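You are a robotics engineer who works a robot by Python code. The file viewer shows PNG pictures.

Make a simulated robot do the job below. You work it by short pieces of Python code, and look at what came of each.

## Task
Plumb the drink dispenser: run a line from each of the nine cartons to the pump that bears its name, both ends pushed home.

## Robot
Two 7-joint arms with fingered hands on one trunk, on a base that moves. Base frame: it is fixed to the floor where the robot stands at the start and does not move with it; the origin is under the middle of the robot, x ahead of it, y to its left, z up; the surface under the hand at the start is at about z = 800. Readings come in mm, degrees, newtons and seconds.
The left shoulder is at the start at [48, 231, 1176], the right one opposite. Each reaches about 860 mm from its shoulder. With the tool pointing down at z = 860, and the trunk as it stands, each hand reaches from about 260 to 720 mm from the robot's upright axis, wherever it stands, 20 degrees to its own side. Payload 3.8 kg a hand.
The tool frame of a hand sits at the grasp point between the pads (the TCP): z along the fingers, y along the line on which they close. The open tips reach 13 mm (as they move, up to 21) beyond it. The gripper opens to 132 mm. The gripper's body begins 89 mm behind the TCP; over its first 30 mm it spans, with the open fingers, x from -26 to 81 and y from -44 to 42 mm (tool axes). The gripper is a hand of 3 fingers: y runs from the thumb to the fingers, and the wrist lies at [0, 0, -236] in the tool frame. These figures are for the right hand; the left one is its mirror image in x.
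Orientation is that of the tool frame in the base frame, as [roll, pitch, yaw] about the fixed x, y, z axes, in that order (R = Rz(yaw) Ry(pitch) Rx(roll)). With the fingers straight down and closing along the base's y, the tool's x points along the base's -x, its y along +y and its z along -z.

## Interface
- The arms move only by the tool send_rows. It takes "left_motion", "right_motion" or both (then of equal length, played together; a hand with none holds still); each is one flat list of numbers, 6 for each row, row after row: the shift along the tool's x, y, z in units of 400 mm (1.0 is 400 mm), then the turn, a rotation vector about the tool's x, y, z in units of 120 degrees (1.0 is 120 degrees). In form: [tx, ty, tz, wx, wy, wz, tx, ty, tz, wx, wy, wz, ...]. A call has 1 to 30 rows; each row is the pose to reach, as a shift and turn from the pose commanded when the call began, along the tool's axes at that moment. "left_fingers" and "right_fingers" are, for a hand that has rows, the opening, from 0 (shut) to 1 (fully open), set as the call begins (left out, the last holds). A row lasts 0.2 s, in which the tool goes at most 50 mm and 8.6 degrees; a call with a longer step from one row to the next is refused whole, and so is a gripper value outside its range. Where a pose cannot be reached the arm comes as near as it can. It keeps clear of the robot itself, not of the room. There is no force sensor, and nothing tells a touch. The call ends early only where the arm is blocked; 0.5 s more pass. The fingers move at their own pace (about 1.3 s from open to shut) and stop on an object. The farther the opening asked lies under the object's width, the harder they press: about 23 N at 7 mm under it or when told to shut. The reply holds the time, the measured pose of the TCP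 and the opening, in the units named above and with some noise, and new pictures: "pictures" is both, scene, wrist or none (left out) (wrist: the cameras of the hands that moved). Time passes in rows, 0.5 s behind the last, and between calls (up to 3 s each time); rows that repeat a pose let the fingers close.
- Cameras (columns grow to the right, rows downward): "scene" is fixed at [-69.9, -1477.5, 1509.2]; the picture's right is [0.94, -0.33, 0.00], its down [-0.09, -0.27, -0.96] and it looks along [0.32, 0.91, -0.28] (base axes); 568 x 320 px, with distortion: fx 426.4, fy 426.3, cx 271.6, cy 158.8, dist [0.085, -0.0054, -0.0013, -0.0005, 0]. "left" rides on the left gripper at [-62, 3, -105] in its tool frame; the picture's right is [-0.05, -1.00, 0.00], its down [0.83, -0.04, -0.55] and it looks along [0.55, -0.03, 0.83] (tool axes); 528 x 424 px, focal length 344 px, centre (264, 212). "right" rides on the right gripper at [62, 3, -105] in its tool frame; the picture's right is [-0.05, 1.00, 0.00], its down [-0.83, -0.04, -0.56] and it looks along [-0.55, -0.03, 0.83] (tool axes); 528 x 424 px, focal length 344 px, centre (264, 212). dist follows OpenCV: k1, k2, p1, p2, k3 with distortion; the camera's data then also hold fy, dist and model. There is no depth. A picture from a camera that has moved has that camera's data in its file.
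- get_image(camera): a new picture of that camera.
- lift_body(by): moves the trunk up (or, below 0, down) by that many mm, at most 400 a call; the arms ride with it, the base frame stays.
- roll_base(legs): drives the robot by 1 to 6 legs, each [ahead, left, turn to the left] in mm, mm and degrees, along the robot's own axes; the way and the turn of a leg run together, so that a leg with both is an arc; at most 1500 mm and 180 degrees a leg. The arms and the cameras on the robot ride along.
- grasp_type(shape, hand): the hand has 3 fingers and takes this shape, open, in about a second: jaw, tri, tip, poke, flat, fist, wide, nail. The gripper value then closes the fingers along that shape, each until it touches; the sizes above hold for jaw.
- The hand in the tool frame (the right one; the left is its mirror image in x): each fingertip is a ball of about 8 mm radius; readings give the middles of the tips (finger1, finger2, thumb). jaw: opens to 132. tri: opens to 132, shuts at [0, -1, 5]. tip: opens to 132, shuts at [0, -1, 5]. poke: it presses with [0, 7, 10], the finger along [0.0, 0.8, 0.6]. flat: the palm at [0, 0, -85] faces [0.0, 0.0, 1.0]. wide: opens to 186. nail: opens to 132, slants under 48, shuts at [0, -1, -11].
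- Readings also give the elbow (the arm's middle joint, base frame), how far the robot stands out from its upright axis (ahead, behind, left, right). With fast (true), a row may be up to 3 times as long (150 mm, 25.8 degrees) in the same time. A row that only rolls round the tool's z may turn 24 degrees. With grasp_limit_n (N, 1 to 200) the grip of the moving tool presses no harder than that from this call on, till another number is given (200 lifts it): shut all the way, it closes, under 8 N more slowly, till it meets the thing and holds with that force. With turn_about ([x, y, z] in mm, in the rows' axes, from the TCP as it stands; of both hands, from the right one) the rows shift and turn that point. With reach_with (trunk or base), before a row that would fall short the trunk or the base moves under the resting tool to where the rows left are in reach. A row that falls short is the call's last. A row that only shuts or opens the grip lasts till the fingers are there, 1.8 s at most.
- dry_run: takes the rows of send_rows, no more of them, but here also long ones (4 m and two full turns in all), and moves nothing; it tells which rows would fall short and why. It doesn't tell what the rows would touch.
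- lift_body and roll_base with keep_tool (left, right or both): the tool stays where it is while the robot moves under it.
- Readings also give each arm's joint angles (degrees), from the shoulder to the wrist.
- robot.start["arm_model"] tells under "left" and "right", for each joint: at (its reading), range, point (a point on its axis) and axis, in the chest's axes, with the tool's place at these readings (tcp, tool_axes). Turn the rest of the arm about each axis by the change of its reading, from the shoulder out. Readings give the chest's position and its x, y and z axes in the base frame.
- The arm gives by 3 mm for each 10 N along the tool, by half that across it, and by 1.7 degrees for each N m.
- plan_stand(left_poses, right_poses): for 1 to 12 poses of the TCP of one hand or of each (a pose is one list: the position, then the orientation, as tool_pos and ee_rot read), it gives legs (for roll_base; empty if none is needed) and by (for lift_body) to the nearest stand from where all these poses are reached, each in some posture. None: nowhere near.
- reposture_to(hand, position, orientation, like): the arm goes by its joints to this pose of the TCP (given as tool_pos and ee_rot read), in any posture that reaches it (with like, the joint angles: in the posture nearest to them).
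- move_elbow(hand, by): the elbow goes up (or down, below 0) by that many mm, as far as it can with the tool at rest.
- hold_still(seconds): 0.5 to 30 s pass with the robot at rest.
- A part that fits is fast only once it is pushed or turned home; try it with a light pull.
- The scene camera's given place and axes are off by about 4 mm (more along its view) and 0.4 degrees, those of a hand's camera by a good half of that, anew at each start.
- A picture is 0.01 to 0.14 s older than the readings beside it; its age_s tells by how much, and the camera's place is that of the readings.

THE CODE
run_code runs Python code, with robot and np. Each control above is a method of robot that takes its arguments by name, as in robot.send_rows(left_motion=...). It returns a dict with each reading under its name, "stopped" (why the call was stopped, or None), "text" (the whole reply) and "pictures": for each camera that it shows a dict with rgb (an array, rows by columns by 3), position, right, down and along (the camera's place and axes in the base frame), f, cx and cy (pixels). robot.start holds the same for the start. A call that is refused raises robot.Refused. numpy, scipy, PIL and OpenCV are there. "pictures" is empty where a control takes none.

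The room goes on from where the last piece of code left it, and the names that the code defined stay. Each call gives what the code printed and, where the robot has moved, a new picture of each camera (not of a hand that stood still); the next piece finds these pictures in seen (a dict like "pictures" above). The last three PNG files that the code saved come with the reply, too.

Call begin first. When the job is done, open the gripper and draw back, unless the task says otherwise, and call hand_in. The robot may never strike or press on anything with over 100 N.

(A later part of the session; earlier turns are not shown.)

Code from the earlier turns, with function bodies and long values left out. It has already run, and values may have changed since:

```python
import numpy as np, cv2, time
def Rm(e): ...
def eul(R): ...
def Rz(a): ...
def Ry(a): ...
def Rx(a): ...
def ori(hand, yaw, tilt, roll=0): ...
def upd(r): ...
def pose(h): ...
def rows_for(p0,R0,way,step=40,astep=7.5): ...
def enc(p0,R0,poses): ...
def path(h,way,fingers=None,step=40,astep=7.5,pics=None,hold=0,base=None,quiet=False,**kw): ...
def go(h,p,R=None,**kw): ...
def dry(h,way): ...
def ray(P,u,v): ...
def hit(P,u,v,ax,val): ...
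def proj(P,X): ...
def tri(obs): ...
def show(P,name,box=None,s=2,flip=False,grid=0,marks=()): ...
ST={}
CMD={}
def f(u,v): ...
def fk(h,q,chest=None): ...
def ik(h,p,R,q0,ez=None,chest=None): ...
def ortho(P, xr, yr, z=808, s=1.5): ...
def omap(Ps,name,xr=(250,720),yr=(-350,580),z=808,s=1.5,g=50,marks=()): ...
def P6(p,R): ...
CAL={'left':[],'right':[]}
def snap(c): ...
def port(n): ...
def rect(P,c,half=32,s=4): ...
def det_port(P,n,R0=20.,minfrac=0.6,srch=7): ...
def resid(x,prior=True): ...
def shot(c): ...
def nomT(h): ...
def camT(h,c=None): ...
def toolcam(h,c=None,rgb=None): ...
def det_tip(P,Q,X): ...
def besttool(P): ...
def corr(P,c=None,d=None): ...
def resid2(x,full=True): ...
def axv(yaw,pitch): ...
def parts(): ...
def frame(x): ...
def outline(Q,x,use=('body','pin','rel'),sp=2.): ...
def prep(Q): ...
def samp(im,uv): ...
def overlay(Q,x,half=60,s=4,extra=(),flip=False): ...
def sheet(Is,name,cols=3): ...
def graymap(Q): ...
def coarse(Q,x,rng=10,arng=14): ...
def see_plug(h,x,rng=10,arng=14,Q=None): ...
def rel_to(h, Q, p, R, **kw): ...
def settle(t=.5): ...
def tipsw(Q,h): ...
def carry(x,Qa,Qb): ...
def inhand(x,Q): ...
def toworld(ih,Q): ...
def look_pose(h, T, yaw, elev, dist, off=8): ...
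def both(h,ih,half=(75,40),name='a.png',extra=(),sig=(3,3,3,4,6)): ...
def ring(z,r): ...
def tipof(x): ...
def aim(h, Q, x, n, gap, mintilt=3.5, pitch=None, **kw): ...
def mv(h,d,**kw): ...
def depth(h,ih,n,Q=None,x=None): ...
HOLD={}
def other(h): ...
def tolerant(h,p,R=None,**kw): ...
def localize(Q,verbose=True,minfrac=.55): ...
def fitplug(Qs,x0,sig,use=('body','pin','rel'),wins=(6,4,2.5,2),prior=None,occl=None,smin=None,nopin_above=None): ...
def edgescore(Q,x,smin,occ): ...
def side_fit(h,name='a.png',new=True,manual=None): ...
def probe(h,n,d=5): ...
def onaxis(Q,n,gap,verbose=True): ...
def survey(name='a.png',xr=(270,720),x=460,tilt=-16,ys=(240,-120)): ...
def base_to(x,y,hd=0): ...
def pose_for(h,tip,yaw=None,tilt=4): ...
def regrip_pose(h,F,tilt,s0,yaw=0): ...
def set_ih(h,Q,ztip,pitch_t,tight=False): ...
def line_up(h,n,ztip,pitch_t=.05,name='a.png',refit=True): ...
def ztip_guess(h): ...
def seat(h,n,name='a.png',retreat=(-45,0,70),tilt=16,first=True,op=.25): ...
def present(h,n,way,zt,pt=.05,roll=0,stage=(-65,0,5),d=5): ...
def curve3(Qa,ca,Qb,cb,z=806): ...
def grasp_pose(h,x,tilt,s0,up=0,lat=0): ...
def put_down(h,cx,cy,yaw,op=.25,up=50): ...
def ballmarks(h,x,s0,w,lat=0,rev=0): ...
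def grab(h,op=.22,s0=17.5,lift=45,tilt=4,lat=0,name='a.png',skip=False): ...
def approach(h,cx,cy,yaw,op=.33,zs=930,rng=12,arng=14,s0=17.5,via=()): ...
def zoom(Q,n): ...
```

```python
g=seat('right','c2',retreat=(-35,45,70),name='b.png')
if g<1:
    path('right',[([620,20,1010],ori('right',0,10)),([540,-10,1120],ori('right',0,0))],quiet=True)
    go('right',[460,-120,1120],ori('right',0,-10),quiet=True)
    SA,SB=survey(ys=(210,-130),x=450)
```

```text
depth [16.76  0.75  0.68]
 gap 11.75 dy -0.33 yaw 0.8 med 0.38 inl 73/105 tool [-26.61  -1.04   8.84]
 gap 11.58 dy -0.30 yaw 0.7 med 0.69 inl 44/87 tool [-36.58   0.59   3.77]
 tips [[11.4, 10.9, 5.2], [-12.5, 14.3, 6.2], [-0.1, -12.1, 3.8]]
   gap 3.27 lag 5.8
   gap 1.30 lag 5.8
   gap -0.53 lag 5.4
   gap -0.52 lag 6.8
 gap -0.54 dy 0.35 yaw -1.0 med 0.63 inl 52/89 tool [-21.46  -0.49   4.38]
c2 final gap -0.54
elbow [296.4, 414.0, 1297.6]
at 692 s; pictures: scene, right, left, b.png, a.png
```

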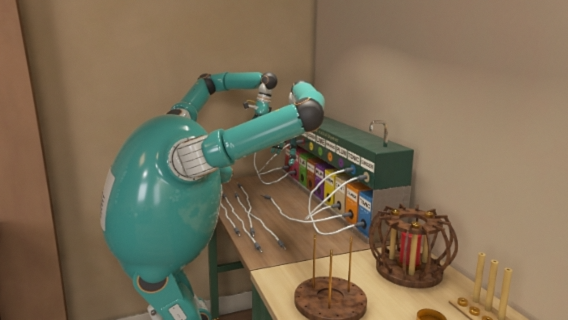

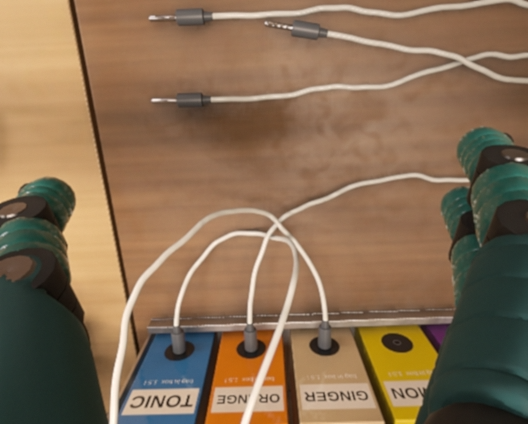

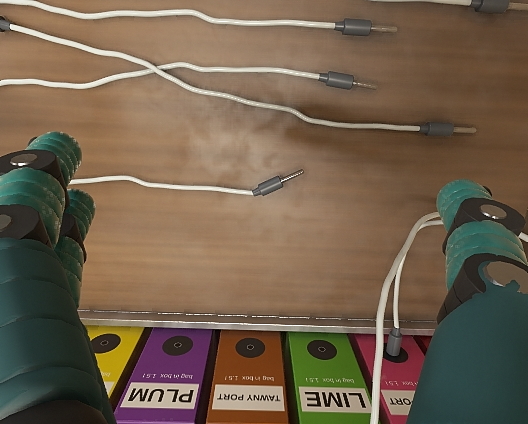

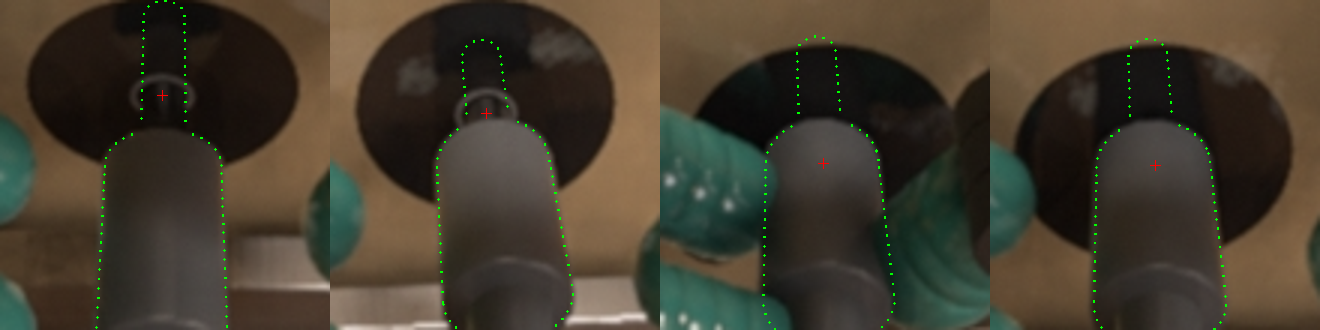

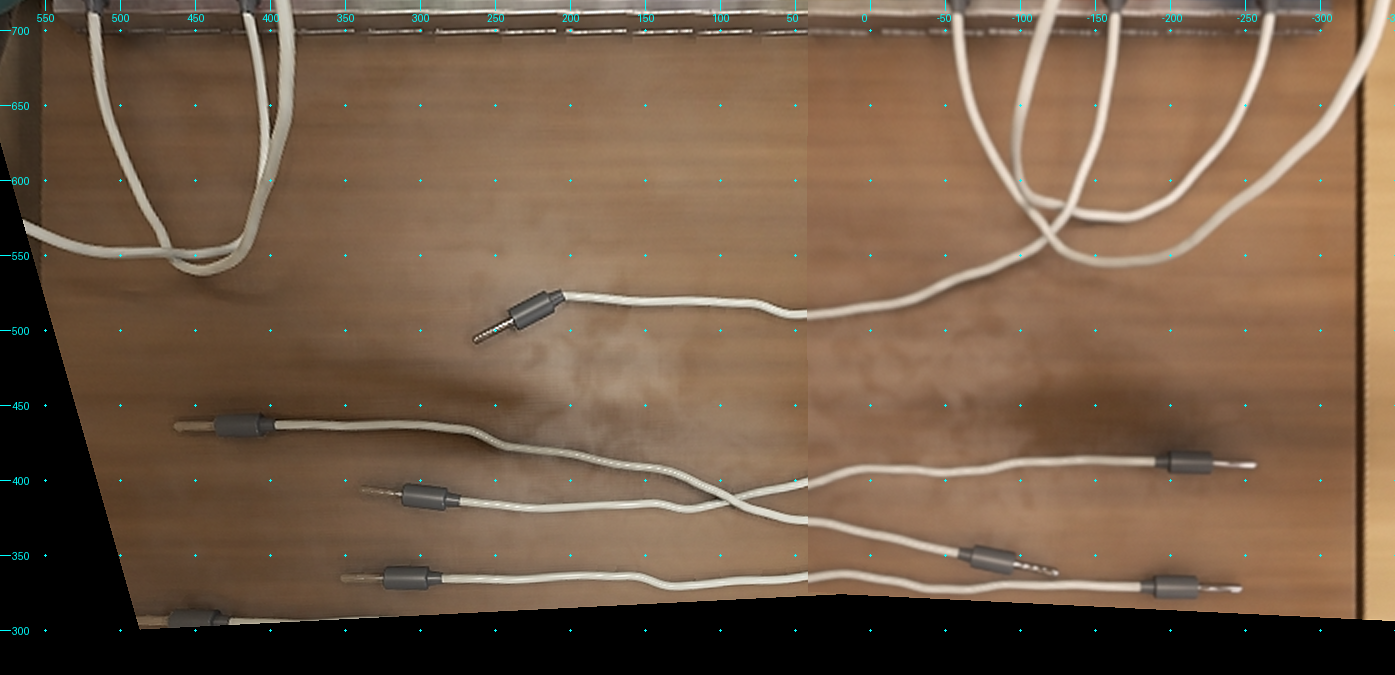

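```python
go('right',[450,-280,1130],ori('right',0,5),quiet=True)
approach('left',513,226,118,zs=950,via=[([490,210,1030],ori('left',70,4))])
grab('left',s0=17)
```

```text
plug [506.39 237.99 807.21 117.4    0.03] sc 1.10 med 0.42 inl 76/82
 elbow [340.7, 401.7, 1235.0]
 close [505.82 238.2  807.52 117.49  -0.01] med 0.52 inl 60/96
left at [513.2 222.7 815.2] err [-1.93 -0.53  1.46] ang 0.45 w 28.5 t 701.3
left at [515.1 223.3 815.3] err [-0.03  0.07  1.56] ang 0.36 w 11.0 t 702.6
 closed [17.86 -1.99  8.61] [ 0.99 -0.08  0.07] tips [[-11.4, 14.0, 4.2], [11.8, 11.5, 5.4], [-0.5, -12.5, 4.0]]
 lifted [17.13 -2.07  8.42] [ 0.99 -0.1   0.05] med 0.25 inl 84 w 10.3
 tip z table 10.5 lifted 9.8
at 705 s; pictures: scene, right, left, a.png
```

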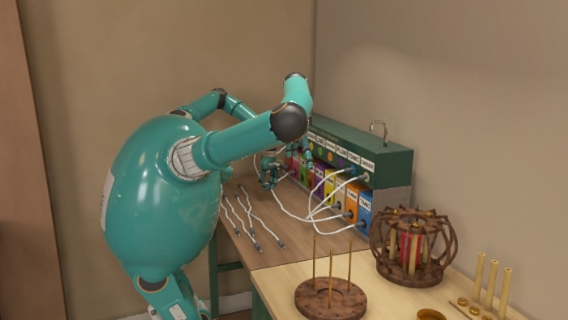

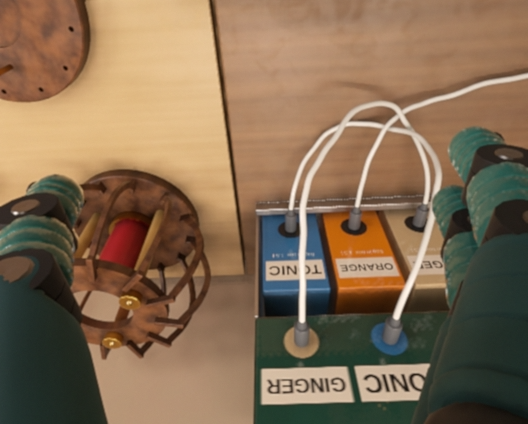

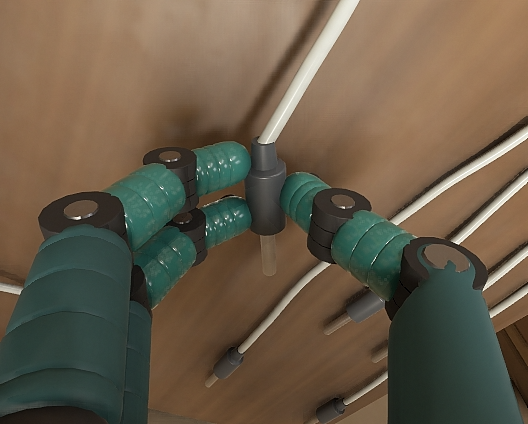

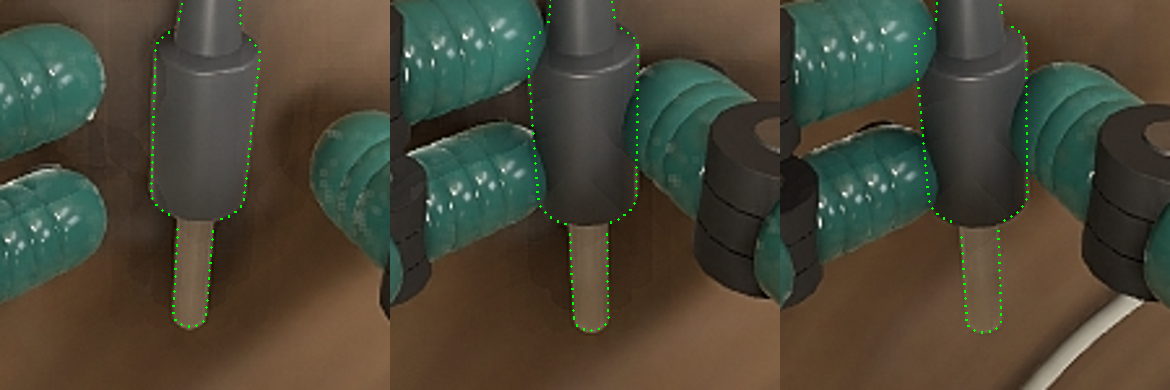

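```python
present('left','p3',[([520,190,900],ori('left',80,4)),([560,100,1000],ori('left',25,4))],10.4,.055,roll=0)
```

```text
every row is in reach
left at [ 605.5   24.9 1042.8] err [ 1.81  0.16 -0.36] ang 0.14 w 10.6 t 709.3
 elbow [417.5, 268.0, 1288.7]
 loc left ['c1', 'c4', 'c5', 'p3'] [-0.07 -0.47  0.03] res 0.8
 mono tip [46.17 -5.39 10.16] [ 0.99 -0.11  0.05] -> tip [46.41 -5.41 10.4 ] med 0.35
 mono tip [46.27 -5.54 10.43] [ 0.99 -0.11  0.05] -> tip [46.24 -5.54 10.4 ] med 0.51
 tip-port [-9.    1.9  -0.27] [0.39 0.43]
 loc left ['c1', 'c2', 'c4', 'c5', 'p3'] [ 0.55 -0.29  0.52] res 0.8
 tip-port [-3.48 -0.47  0.36] [0.43 0.41]
left at [ 673.2   24.9 1039.7] err [ 0.72  0.57 -1.27] ang 0.22 w 10.6 t 715.9
 loc left ['c1', 'c2', 'c3', 'c4', 'c5', 'p3', 'p4'] [ 0.11 -0.5   0.19] res 0.9
 commanded 8.5 advanced 9.5 tip-port [ 5.32 -0.99  0.72] w 10.6
at 716 s; pictures: scene, left, a.png
```

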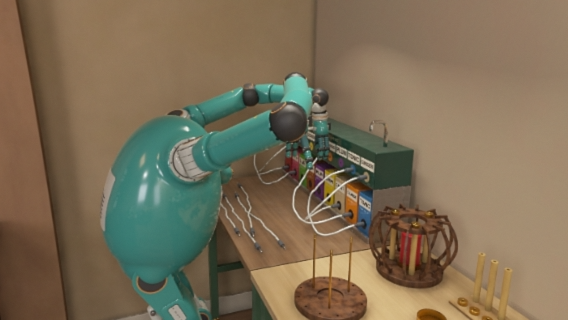

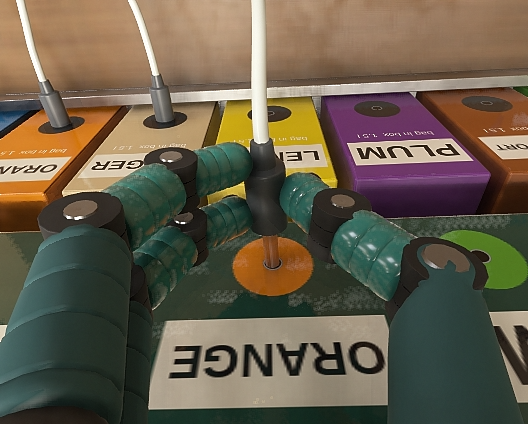

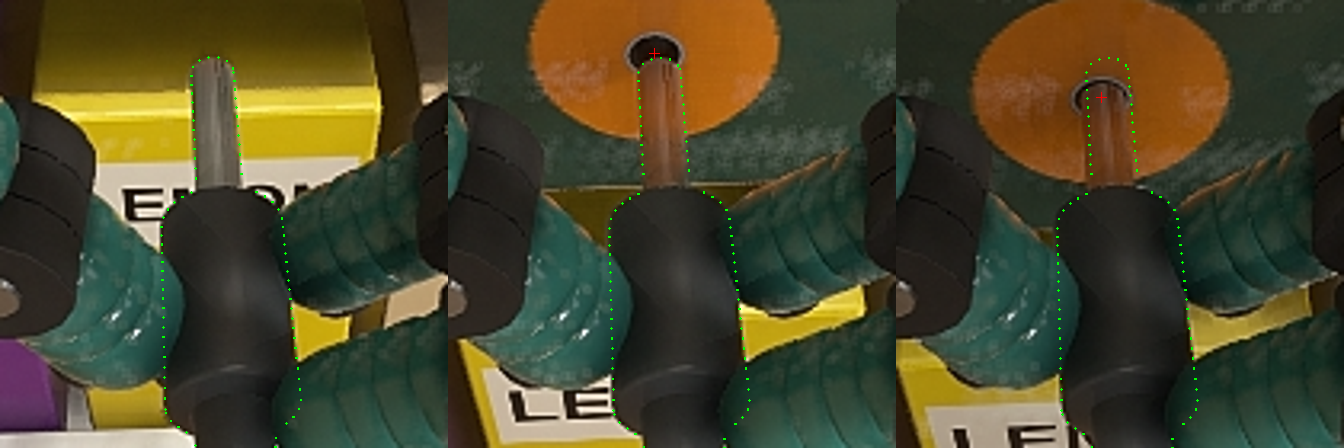

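```python
mv('left',[0,.7,-.4],quiet=True)
g=seat('left','p3',retreat=None,name='b.png')
def back_off(h,d):
    c,R=CMD[h];path(h,[(c+R@np.array([0,0,-22.]),R),(c+np.array(d),R)],step=15,quiet=True)
if g<1.6:
    back_off('left',(-50,15,80))
    go('left',[520,150,1140],ori('left',0,0),quiet=True)
    SA,SB=survey(ys=(230,-110),x=440,tilt=-22)
```

```text
depth [16.28 -0.48  0.51]
 gap 13.30 dy 0.00 yaw -0.1 med 0.39 inl 73/100 tool [-27.98  -0.54   7.42]
 gap 13.05 dy -0.05 yaw 0.1 med 0.37 inl 77/85 tool [-37.99  -0.97   5.01]
 tips [[-12.5, 10.6, 5.0], [11.9, 13.6, 5.0], [0.0, -13.2, 4.0]]
   gap 0.72 lag 3.5
   gap 0.42 lag 5.2
   gap 0.24 lag 6.4
 gap 1.09 dy -0.41 yaw 0.2 med 0.43 inl 68/86 tool [-22.23  -0.07   4.85]
p3 final gap 1.09
elbow [296.4, 416.0, 1300.4]
at 744 s; pictures: scene, right, left, b.png, a.png
```

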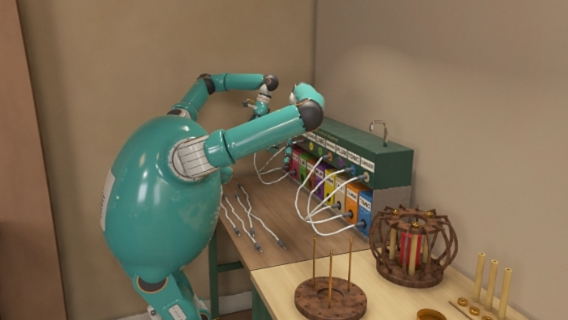

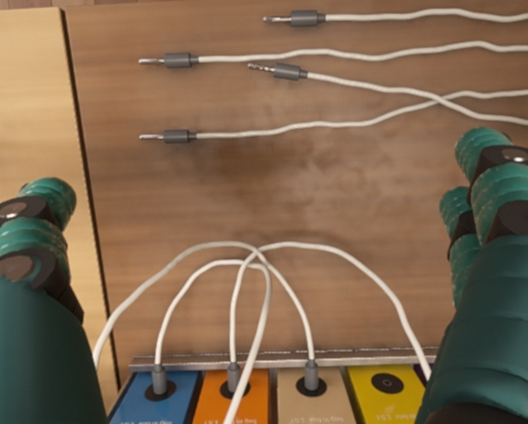

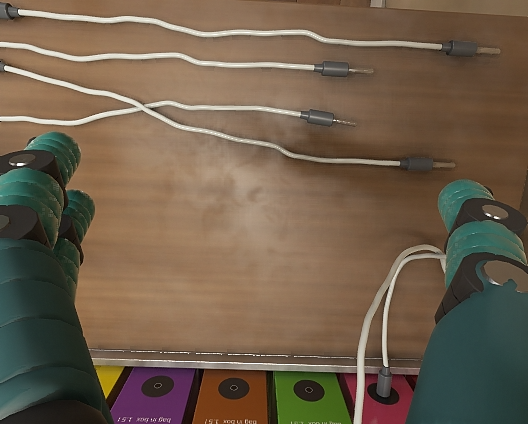

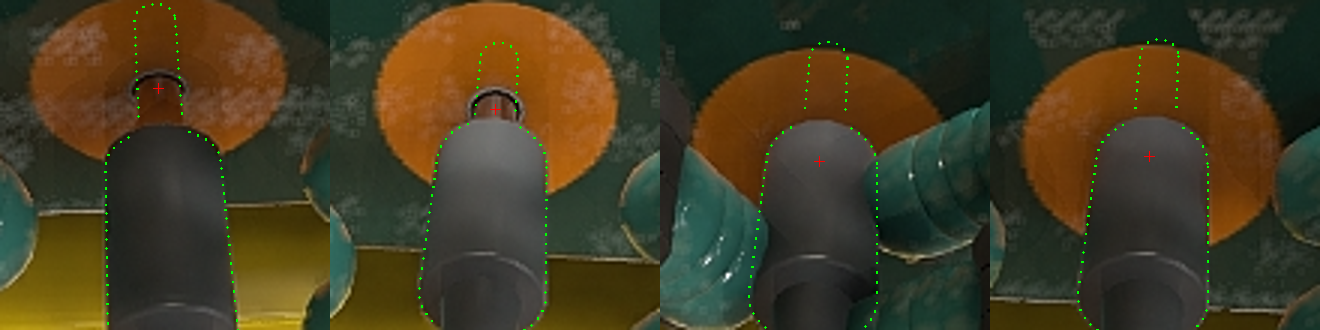

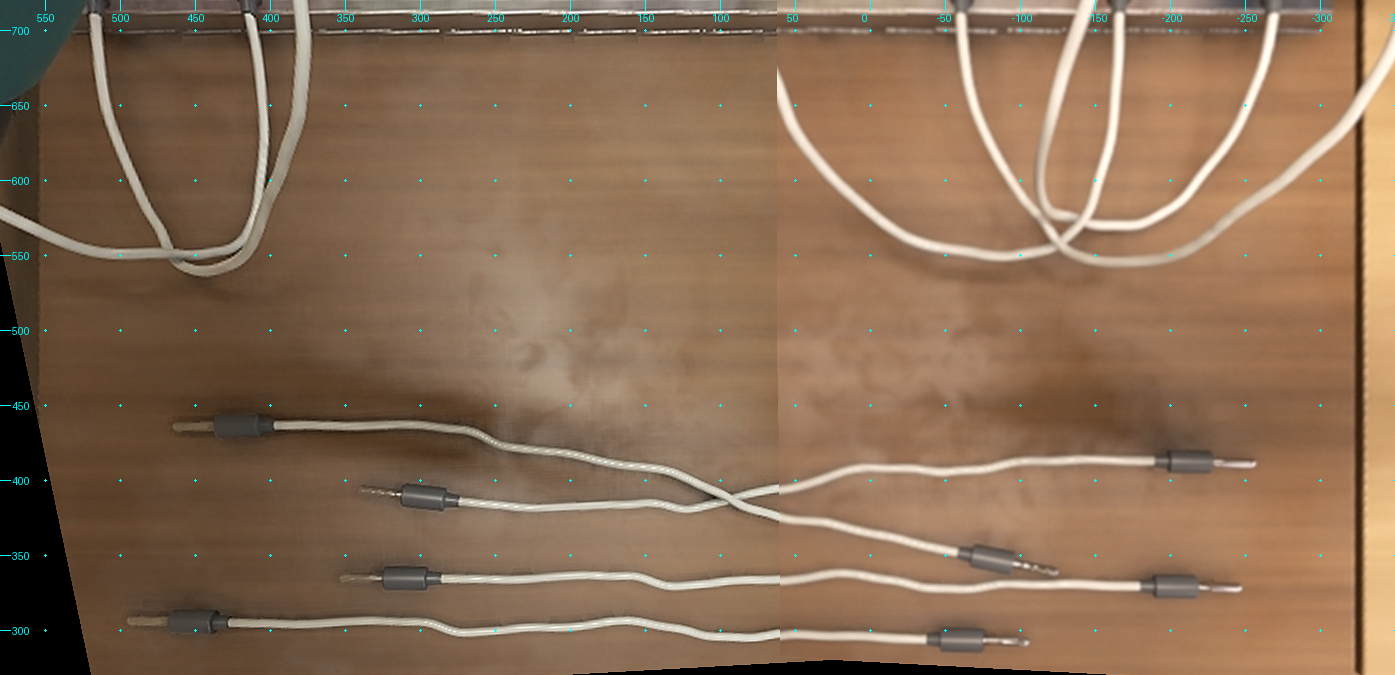

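```python
go('right',[450,-250,1130],ori('right',0,5),quiet=True)
approach('left',436,421,90,zs=980,via=[([440,330,1050],ori('left',60,4))])
grab('left',s0=17)
```

```text
plug [435.01 434.55 807.36  91.51   0.03] sc 1.08 med 0.26 inl 83/83
 elbow [191.6, 474.0, 1243.9]
 close [434.66 434.37 807.34  90.91   0.07] med 0.20 inl 84/91
left at [436.2 416.8 815.1] err [1.15 0.01 2.27] ang 0.35 w 28.6 t 752.4
left at [437.1 416.1 815.6] err [ 2.05 -0.69  2.77] ang 0.26 w 11.3 t 753.9
 closed [16.88 -2.19  8.99] [ 1.   -0.02  0.07] tips [[-12.1, 13.8, 3.7], [12.1, 12.9, 5.2], [0.7, -15.0, 4.8]]
 lifted [16.99 -1.5   8.56] [ 1.   -0.05  0.04] med 0.26 inl 93 w 11.4
 tip z table 11.0 lifted 9.8
at 756 s; pictures: scene, right, left, a.png
```

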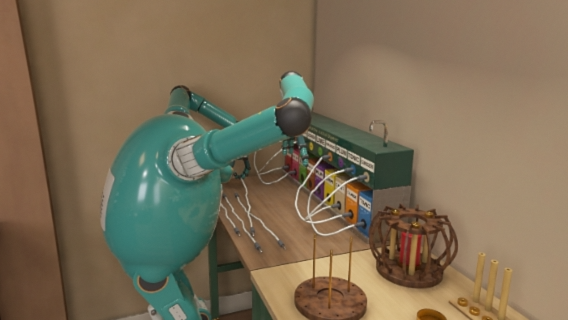

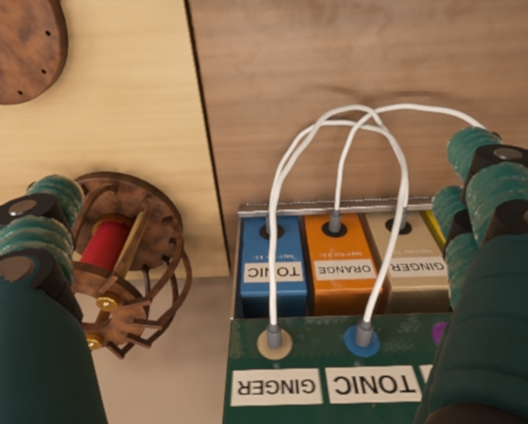

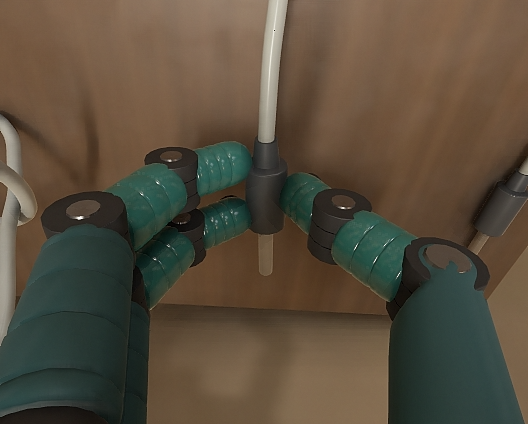

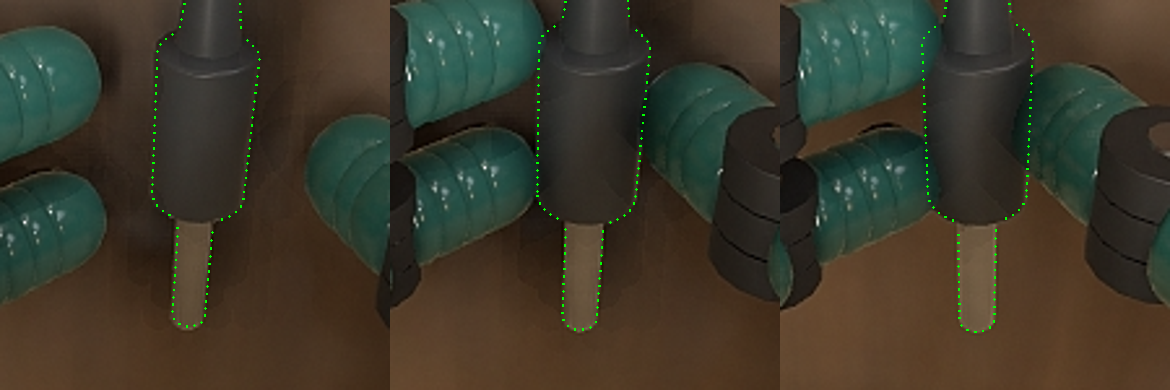

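```python
Qk=localize(corr(CAL['left'][2]),False)
print('carton top',hit(Qk,527-(1373-1056),423-121,0,715.4),'block bottom',hit(Qk,527-(1373-1056),423-68,0,715.4))
print('box',[ (lambda X:(X).round())(Rm([180,4,180]).T@(hit(P_,u,v,1,-157.4+dy)-np.array([569.8,-157.4,884.2]))) for P_ in [None] for u,v,dy in []])
Qs_=SB  # placeholder not used
go('right',*look_pose('right',CMD['left'][0]+[0,0,100],80,15,450),fingers=1) if False else None
show(seen['right'],'a.png',s=1) if False else None
```

```text
carton top [715.4  116.59 962.96] block bottom [ 715.4   119.48 1000.45]
box []
at 756 s; pictures: none, as the robot has not moved
```

```python
present('left','c6',[([450,350,885],ori('left',70,4)),([520,255,885],ori('left',20,4,18))],10.5,.055,roll=24,stage=(-55,-22,10))
```

```text
every row is in reach
left at [613.8 278.1 868.3] err [-0.35  1.52 -0.51] ang 0.35 w 11.6 t 760.1
 elbow [389.3, 355.0, 1212.2]
 loc left ['c6', 'c8'] [ 0.03 -0.42  0.45] res 1.0
 mono tip [45.97 -3.76 10.45] [ 1.   -0.07  0.05] -> tip [46.01 -3.76 10.5 ] med 0.18
 mono tip [46.01 -4.1  10.82] [ 1.   -0.07  0.06] -> tip [45.7  -4.07 10.5 ] med 0.30
 tip-port [-8.12  0.37  0.33] [0.13 0.32]
 loc left ['c6'] [ 0.34 -0.3   0.28] res 0.1
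 tip-port [-3.22  0.3  -0.59] [0.17 0.35]
left at [672.6 295.9 859.4] err [-0.63 -1.34 -1.14] ang 0.49 w 10.4 t 767.5
 loc left ['c6', 'c7'] [-0.04  0.05  0.08] res 1.9
 commanded 8.2 advanced 6.5 tip-port [ 3.85 -1.35 -0.13] w 10.4
at 768 s; pictures: scene, left, a.png
```

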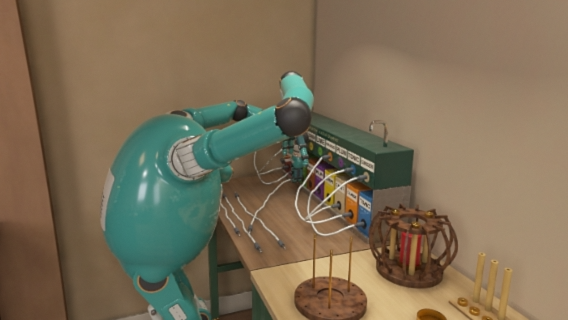

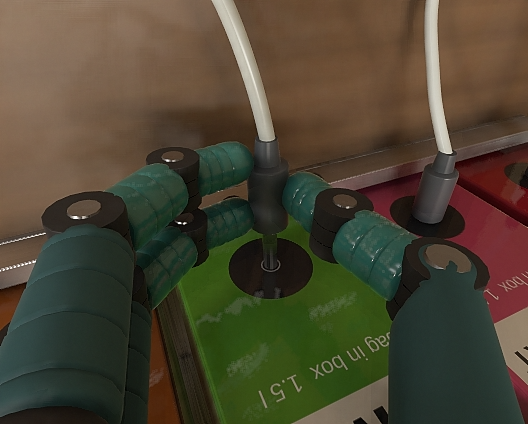

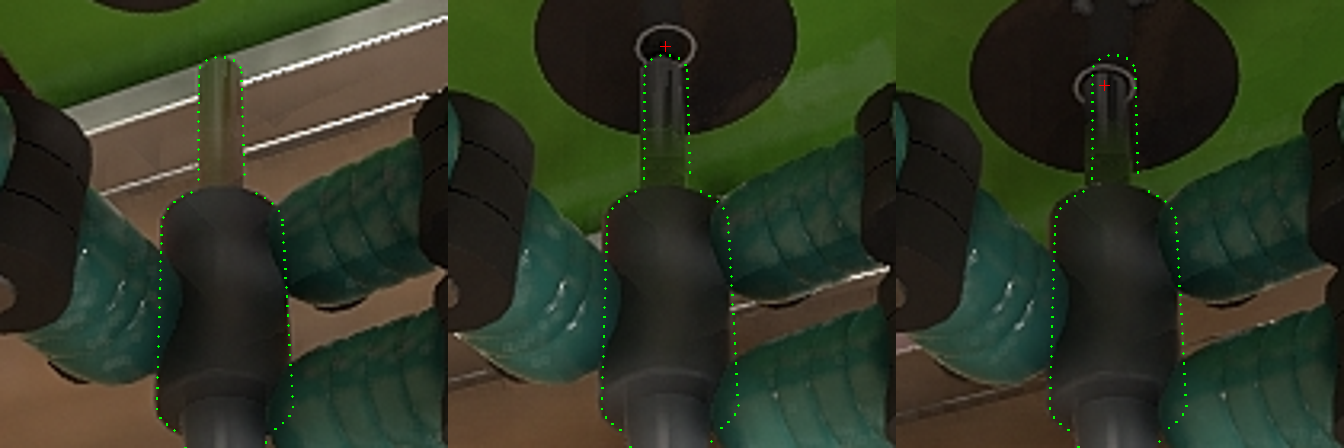

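```python
mv('left',[0,.5,0],quiet=True)
g=seat('left','c6',retreat=None,name='b.png')
if g<1:
    back_off('left',(-35,-60,60));HOLD['left']['roll']=0
    path('left',[([600,190,1000],ori('left',0,10,10)),([520,190,1110],ori('left',0,0))],quiet=True)
    SA,SB=survey(ys=(230,-110),x=440,tilt=-22)
```

```text
depth [16.03 -0.37 -0.31]
 gap 12.65 dy -0.57 yaw 0.5 med 0.33 inl 91/104 tool [-26.71  -4.12   6.67]
 gap 12.71 dy -0.37 yaw 0.5 med 0.30 inl 76/85 tool [-37.98  -2.5    3.26]
 tips [[-12.1, 10.8, 4.1], [11.9, 15.6, 4.5], [-0.2, -12.0, 4.2]]
   gap 4.76 lag 5.9
   gap 3.47 lag 6.5
   gap 0.37 lag 5.2
   gap -0.02 lag 6.2
   gap -0.01 lag 7.6
 gap 0.68 dy -0.56 yaw 1.0 med 0.43 inl 77/87 tool [-21.08  -1.72   3.51]
c6 final gap 0.68
elbow [296.5, 418.4, 1293.4]
at 799 s; pictures: scene, right, left, b.png, a.png
```

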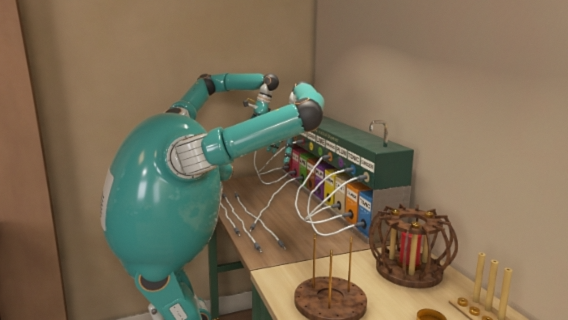

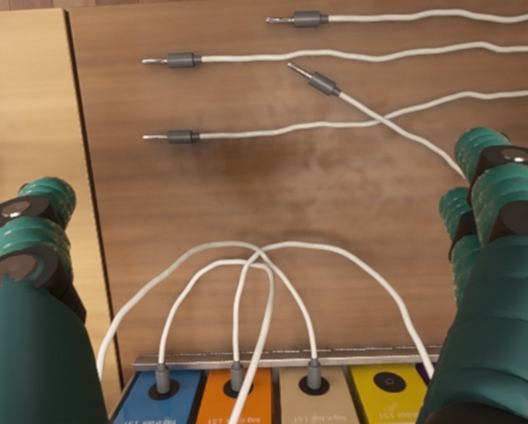

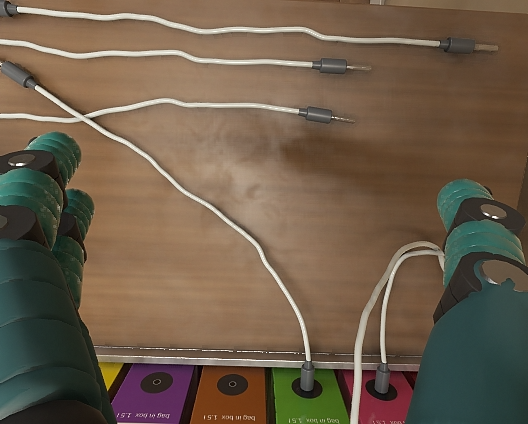

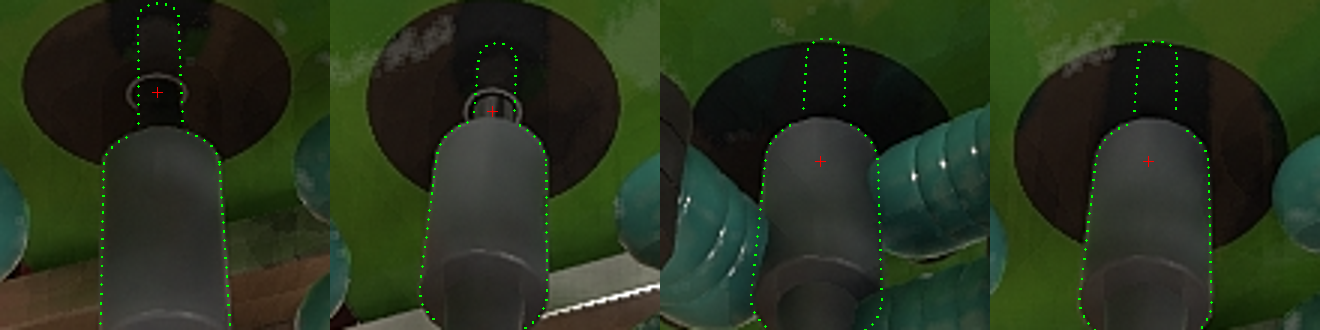

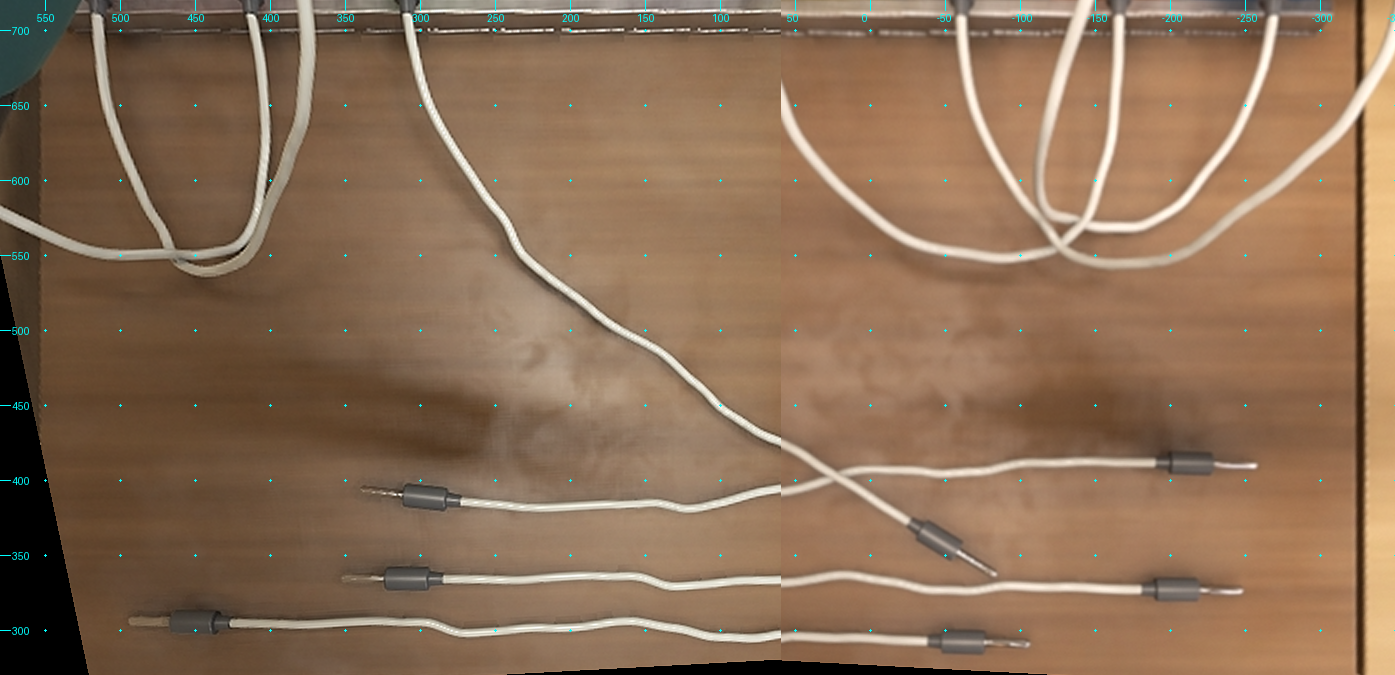

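```python
go('right',[430,-470,1200],ori('right',-10,15),fingers=.3)
print(ST['right_elbow'],ST['stands out'])
approach('left',412,-213,-91,zs=960,via=[([450,50,1080],ori('left',-50,4)),([430,-130,1000],ori('left',-80,4))])
grab('left',s0=17)
```

```text
right at [ 429.4 -471.3 1199.9] err [-0.6 -1.3 -0.1] ang 0.24 w 39.6 t 801.4
[150.8, -609.6, 1293.5] [510.0, 280.0, 560.0, 613.0]
 plug [ 413.14 -227.6   807.37  -90.95    0.02] sc 1.15 med 0.36 inl 67/81
 elbow [443.2, 93.6, 1182.0]
 close [ 413.77 -226.42  807.22  -90.46    0.07] med 0.55 inl 53/95
left at [ 411.7 -209.4  815.1] err [-0.65  0.87  1.37] ang 0.45 w 29.6 t 809.3
left at [ 412.4 -210.6  814.9] err [ 0.05 -0.33  1.17] ang 0.54 w 15.1 t 810.8
 closed [16.53 -2.61  8.35] [ 1.   -0.06  0.06] tips [[-11.9, 14.9, 5.4], [12.5, 13.1, 5.9], [0.0, -17.4, 4.2]]
 lifted [16.89 -2.83  8.27] [ 1.   -0.06  0.05] med 0.30 inl 71 w 14.5
 tip z table 10.2 lifted 9.8
at 813 s; pictures: scene, right, left, a.png
```

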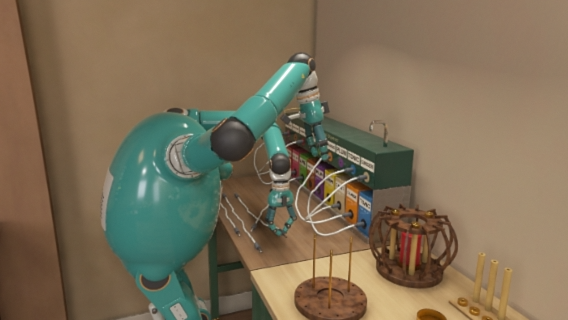

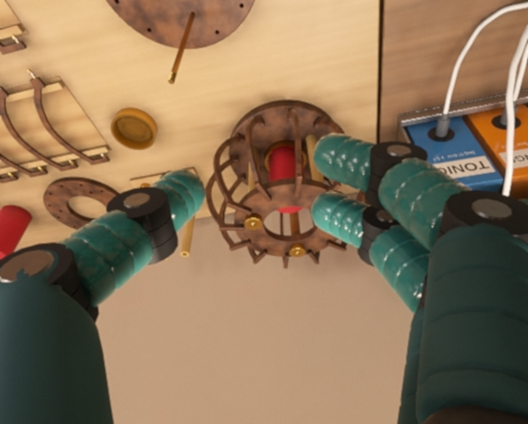

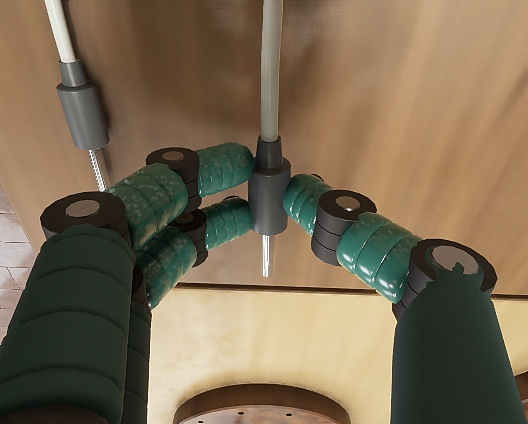

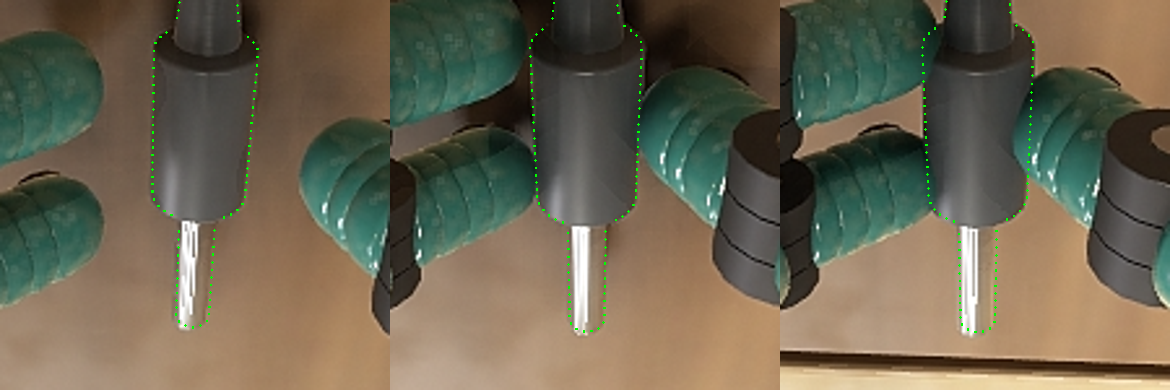

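```python
present('left','c3',[([445,-100,910],ori('left',-75,4)),([470,50,925],ori('left',-45,4,-8)),([545,100,900],ori('left',-12,4,-22))],10.3,.055,roll=-24,stage=(-52,24,10))
```

```text
every row is in reach
left at [616.9  50.6 867.6] err [-0.02  0.42 -2.17] ang 0.20 w 14.4 t 818.2
 elbow [394.7, 346.8, 1171.7]
 loc left ['c3'] [0.5  0.23 0.67] res 0.1
 mono tip [45.81 -4.11  8.97] [ 1.   -0.05  0.03] -> tip [47.09 -4.19 10.3 ] med 0.22
 mono tip [46.69 -3.93 10.57] [ 1.   -0.04  0.05] -> tip [46.44 -3.91 10.3 ] med 0.31
 tip-port [-8.07 -0.36 -0.88] [-0.12  0.6 ]
 loc left ['c3'] [0.33 0.08 0.38] res 0.1
 tip-port [-4.26 -0.02 -1.1 ] [-0.06  0.59]
left at [673.6  27.5 860.5] err [ 0.46  0.17 -2.28] ang 0.42 w 0.3 t 829.6
 loc left ['c2', 'c3'] [ 0.07 -0.03  0.55] res 1.9
 commanded 9.3 advanced 10.5 tip-port [5.2  0.58 0.72] w 0.3
at 830 s; pictures: scene, left, a.png
```

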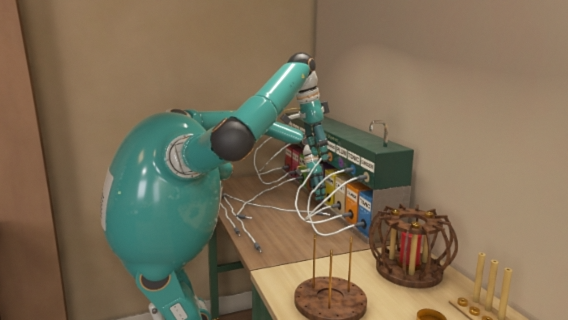

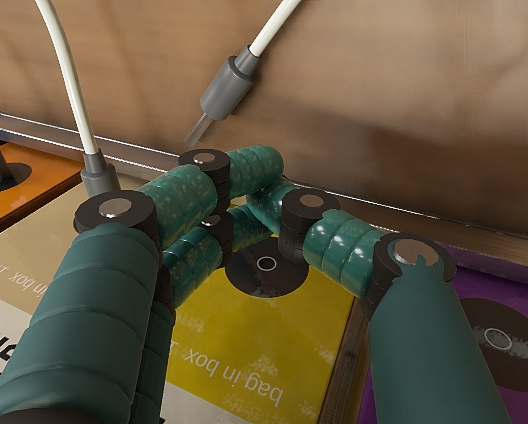

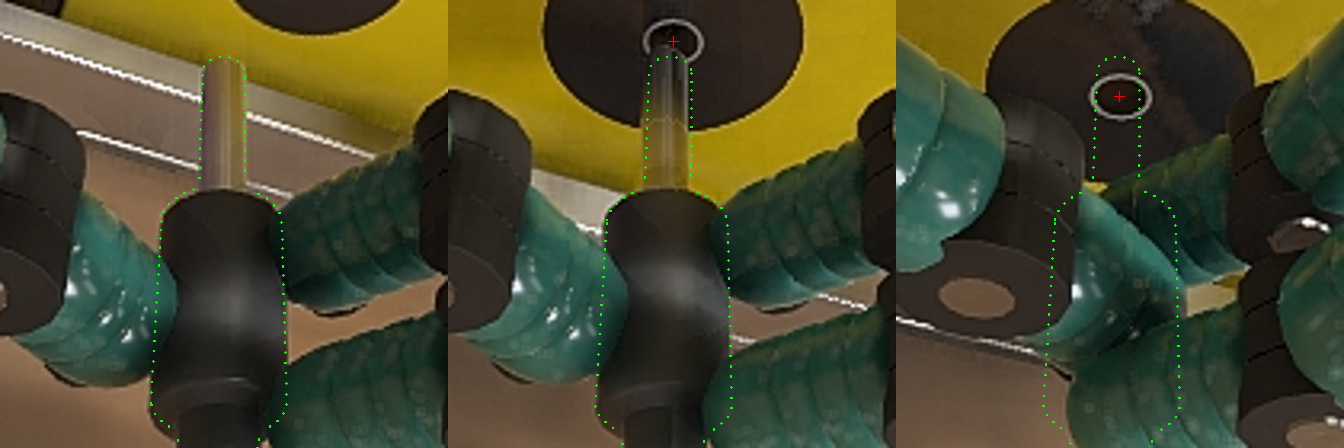

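```python
HOLD['left']['roll']=0
c,R=CMD['left']
path('left',[(c+[-30,30,30],R),([610,110,960],ori('left',-10,10,-10))],step=15,fingers=.3,quiet=True)
upd(robot.grasp_type(shape='wide',hand='left'))
go('left',[590,130,1000],ori('left',-25,5),quiet=True);settle();Qa=shot('left')
show(Qa,'b.png',flip=True,s=1.6)
go('left',[520,150,1110],ori('left',0,0),quiet=True)
SA,SB=survey(ys=(200,-130),x=440,tilt=-20)
```

```text
elbow [305.0, 407.6, 1305.3]
at 844 s; pictures: scene, right, left, b.png, a.png
```

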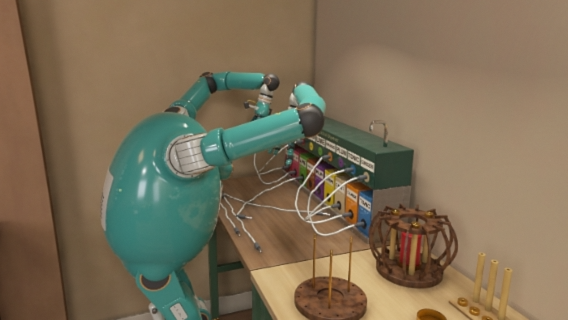

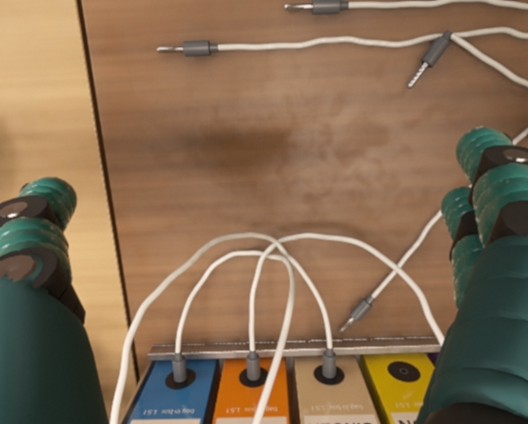

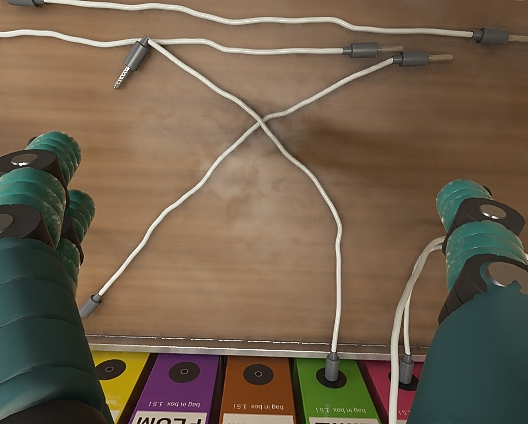

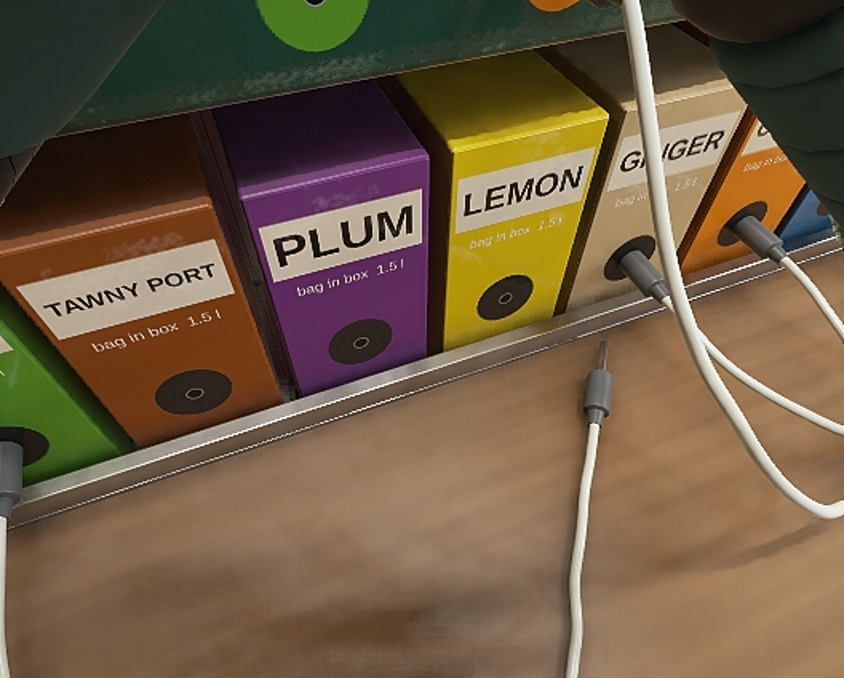

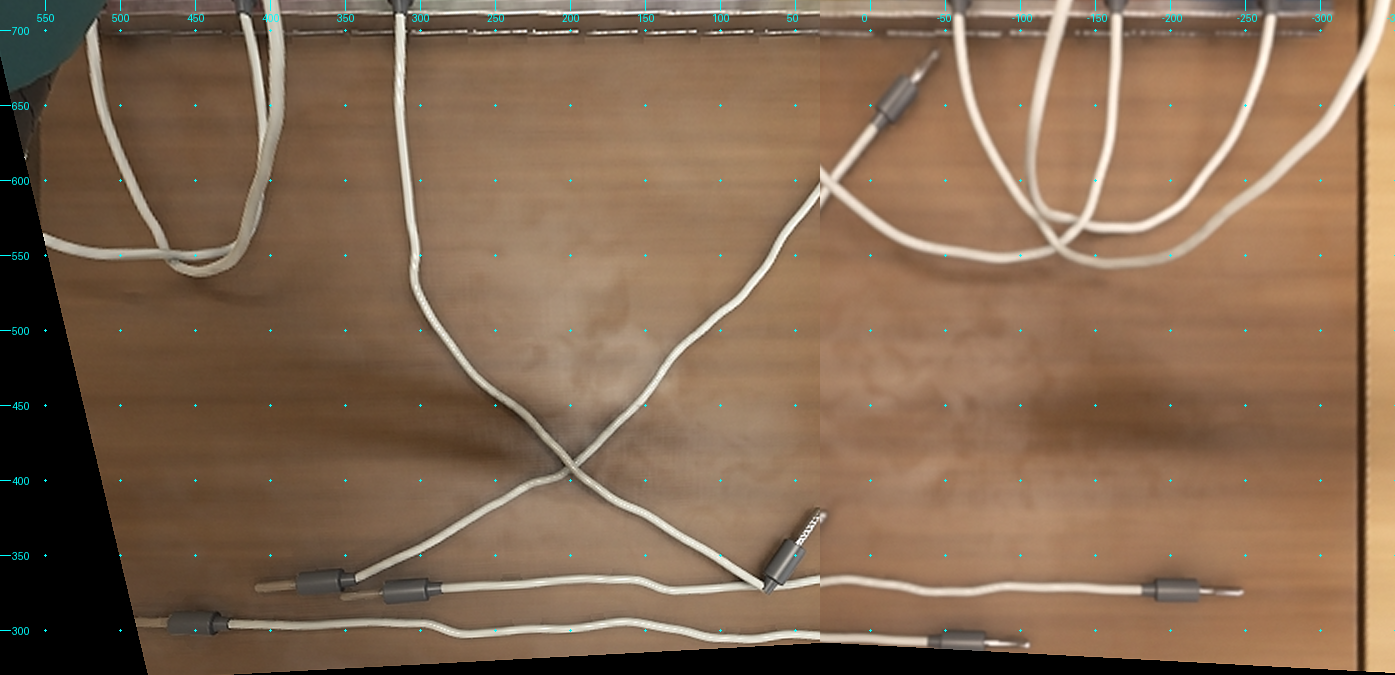

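```python
go('right',[430,-330,1150],ori('right',0,10),fingers=.3,quiet=True)
R=ori('left',-50,0)
path('left',[([500,130,980],R),([520,88,850],R)],fingers=.22,step=25,quiet=True);settle();Q1=shot('left')
omap([Q1],'b.png',xr=(470,580),yr=(30,150),z=803,s=4,g=20)
rel_to('left',Q1,np.array([520,88,813.3]),R,step=6)
go('left',CMD['left'][0],fingers=.04,hold=4,quiet=True)
mv('left',[12,40,0],step=6);settle()
show(shot('left'),'a.png',flip=True,s=1.3)
```

```text
left at [520.2  87.6 814.5] err [-0.28  0.43 -1.48] ang 0.39 w 28.6 t 851.4
left at [532.4 126.4 813.9] err [-0.08 -0.77 -2.08] ang 0.39 w 5.5 t 855.4
at 856 s; pictures: scene, right, left, b.png, a.png
```

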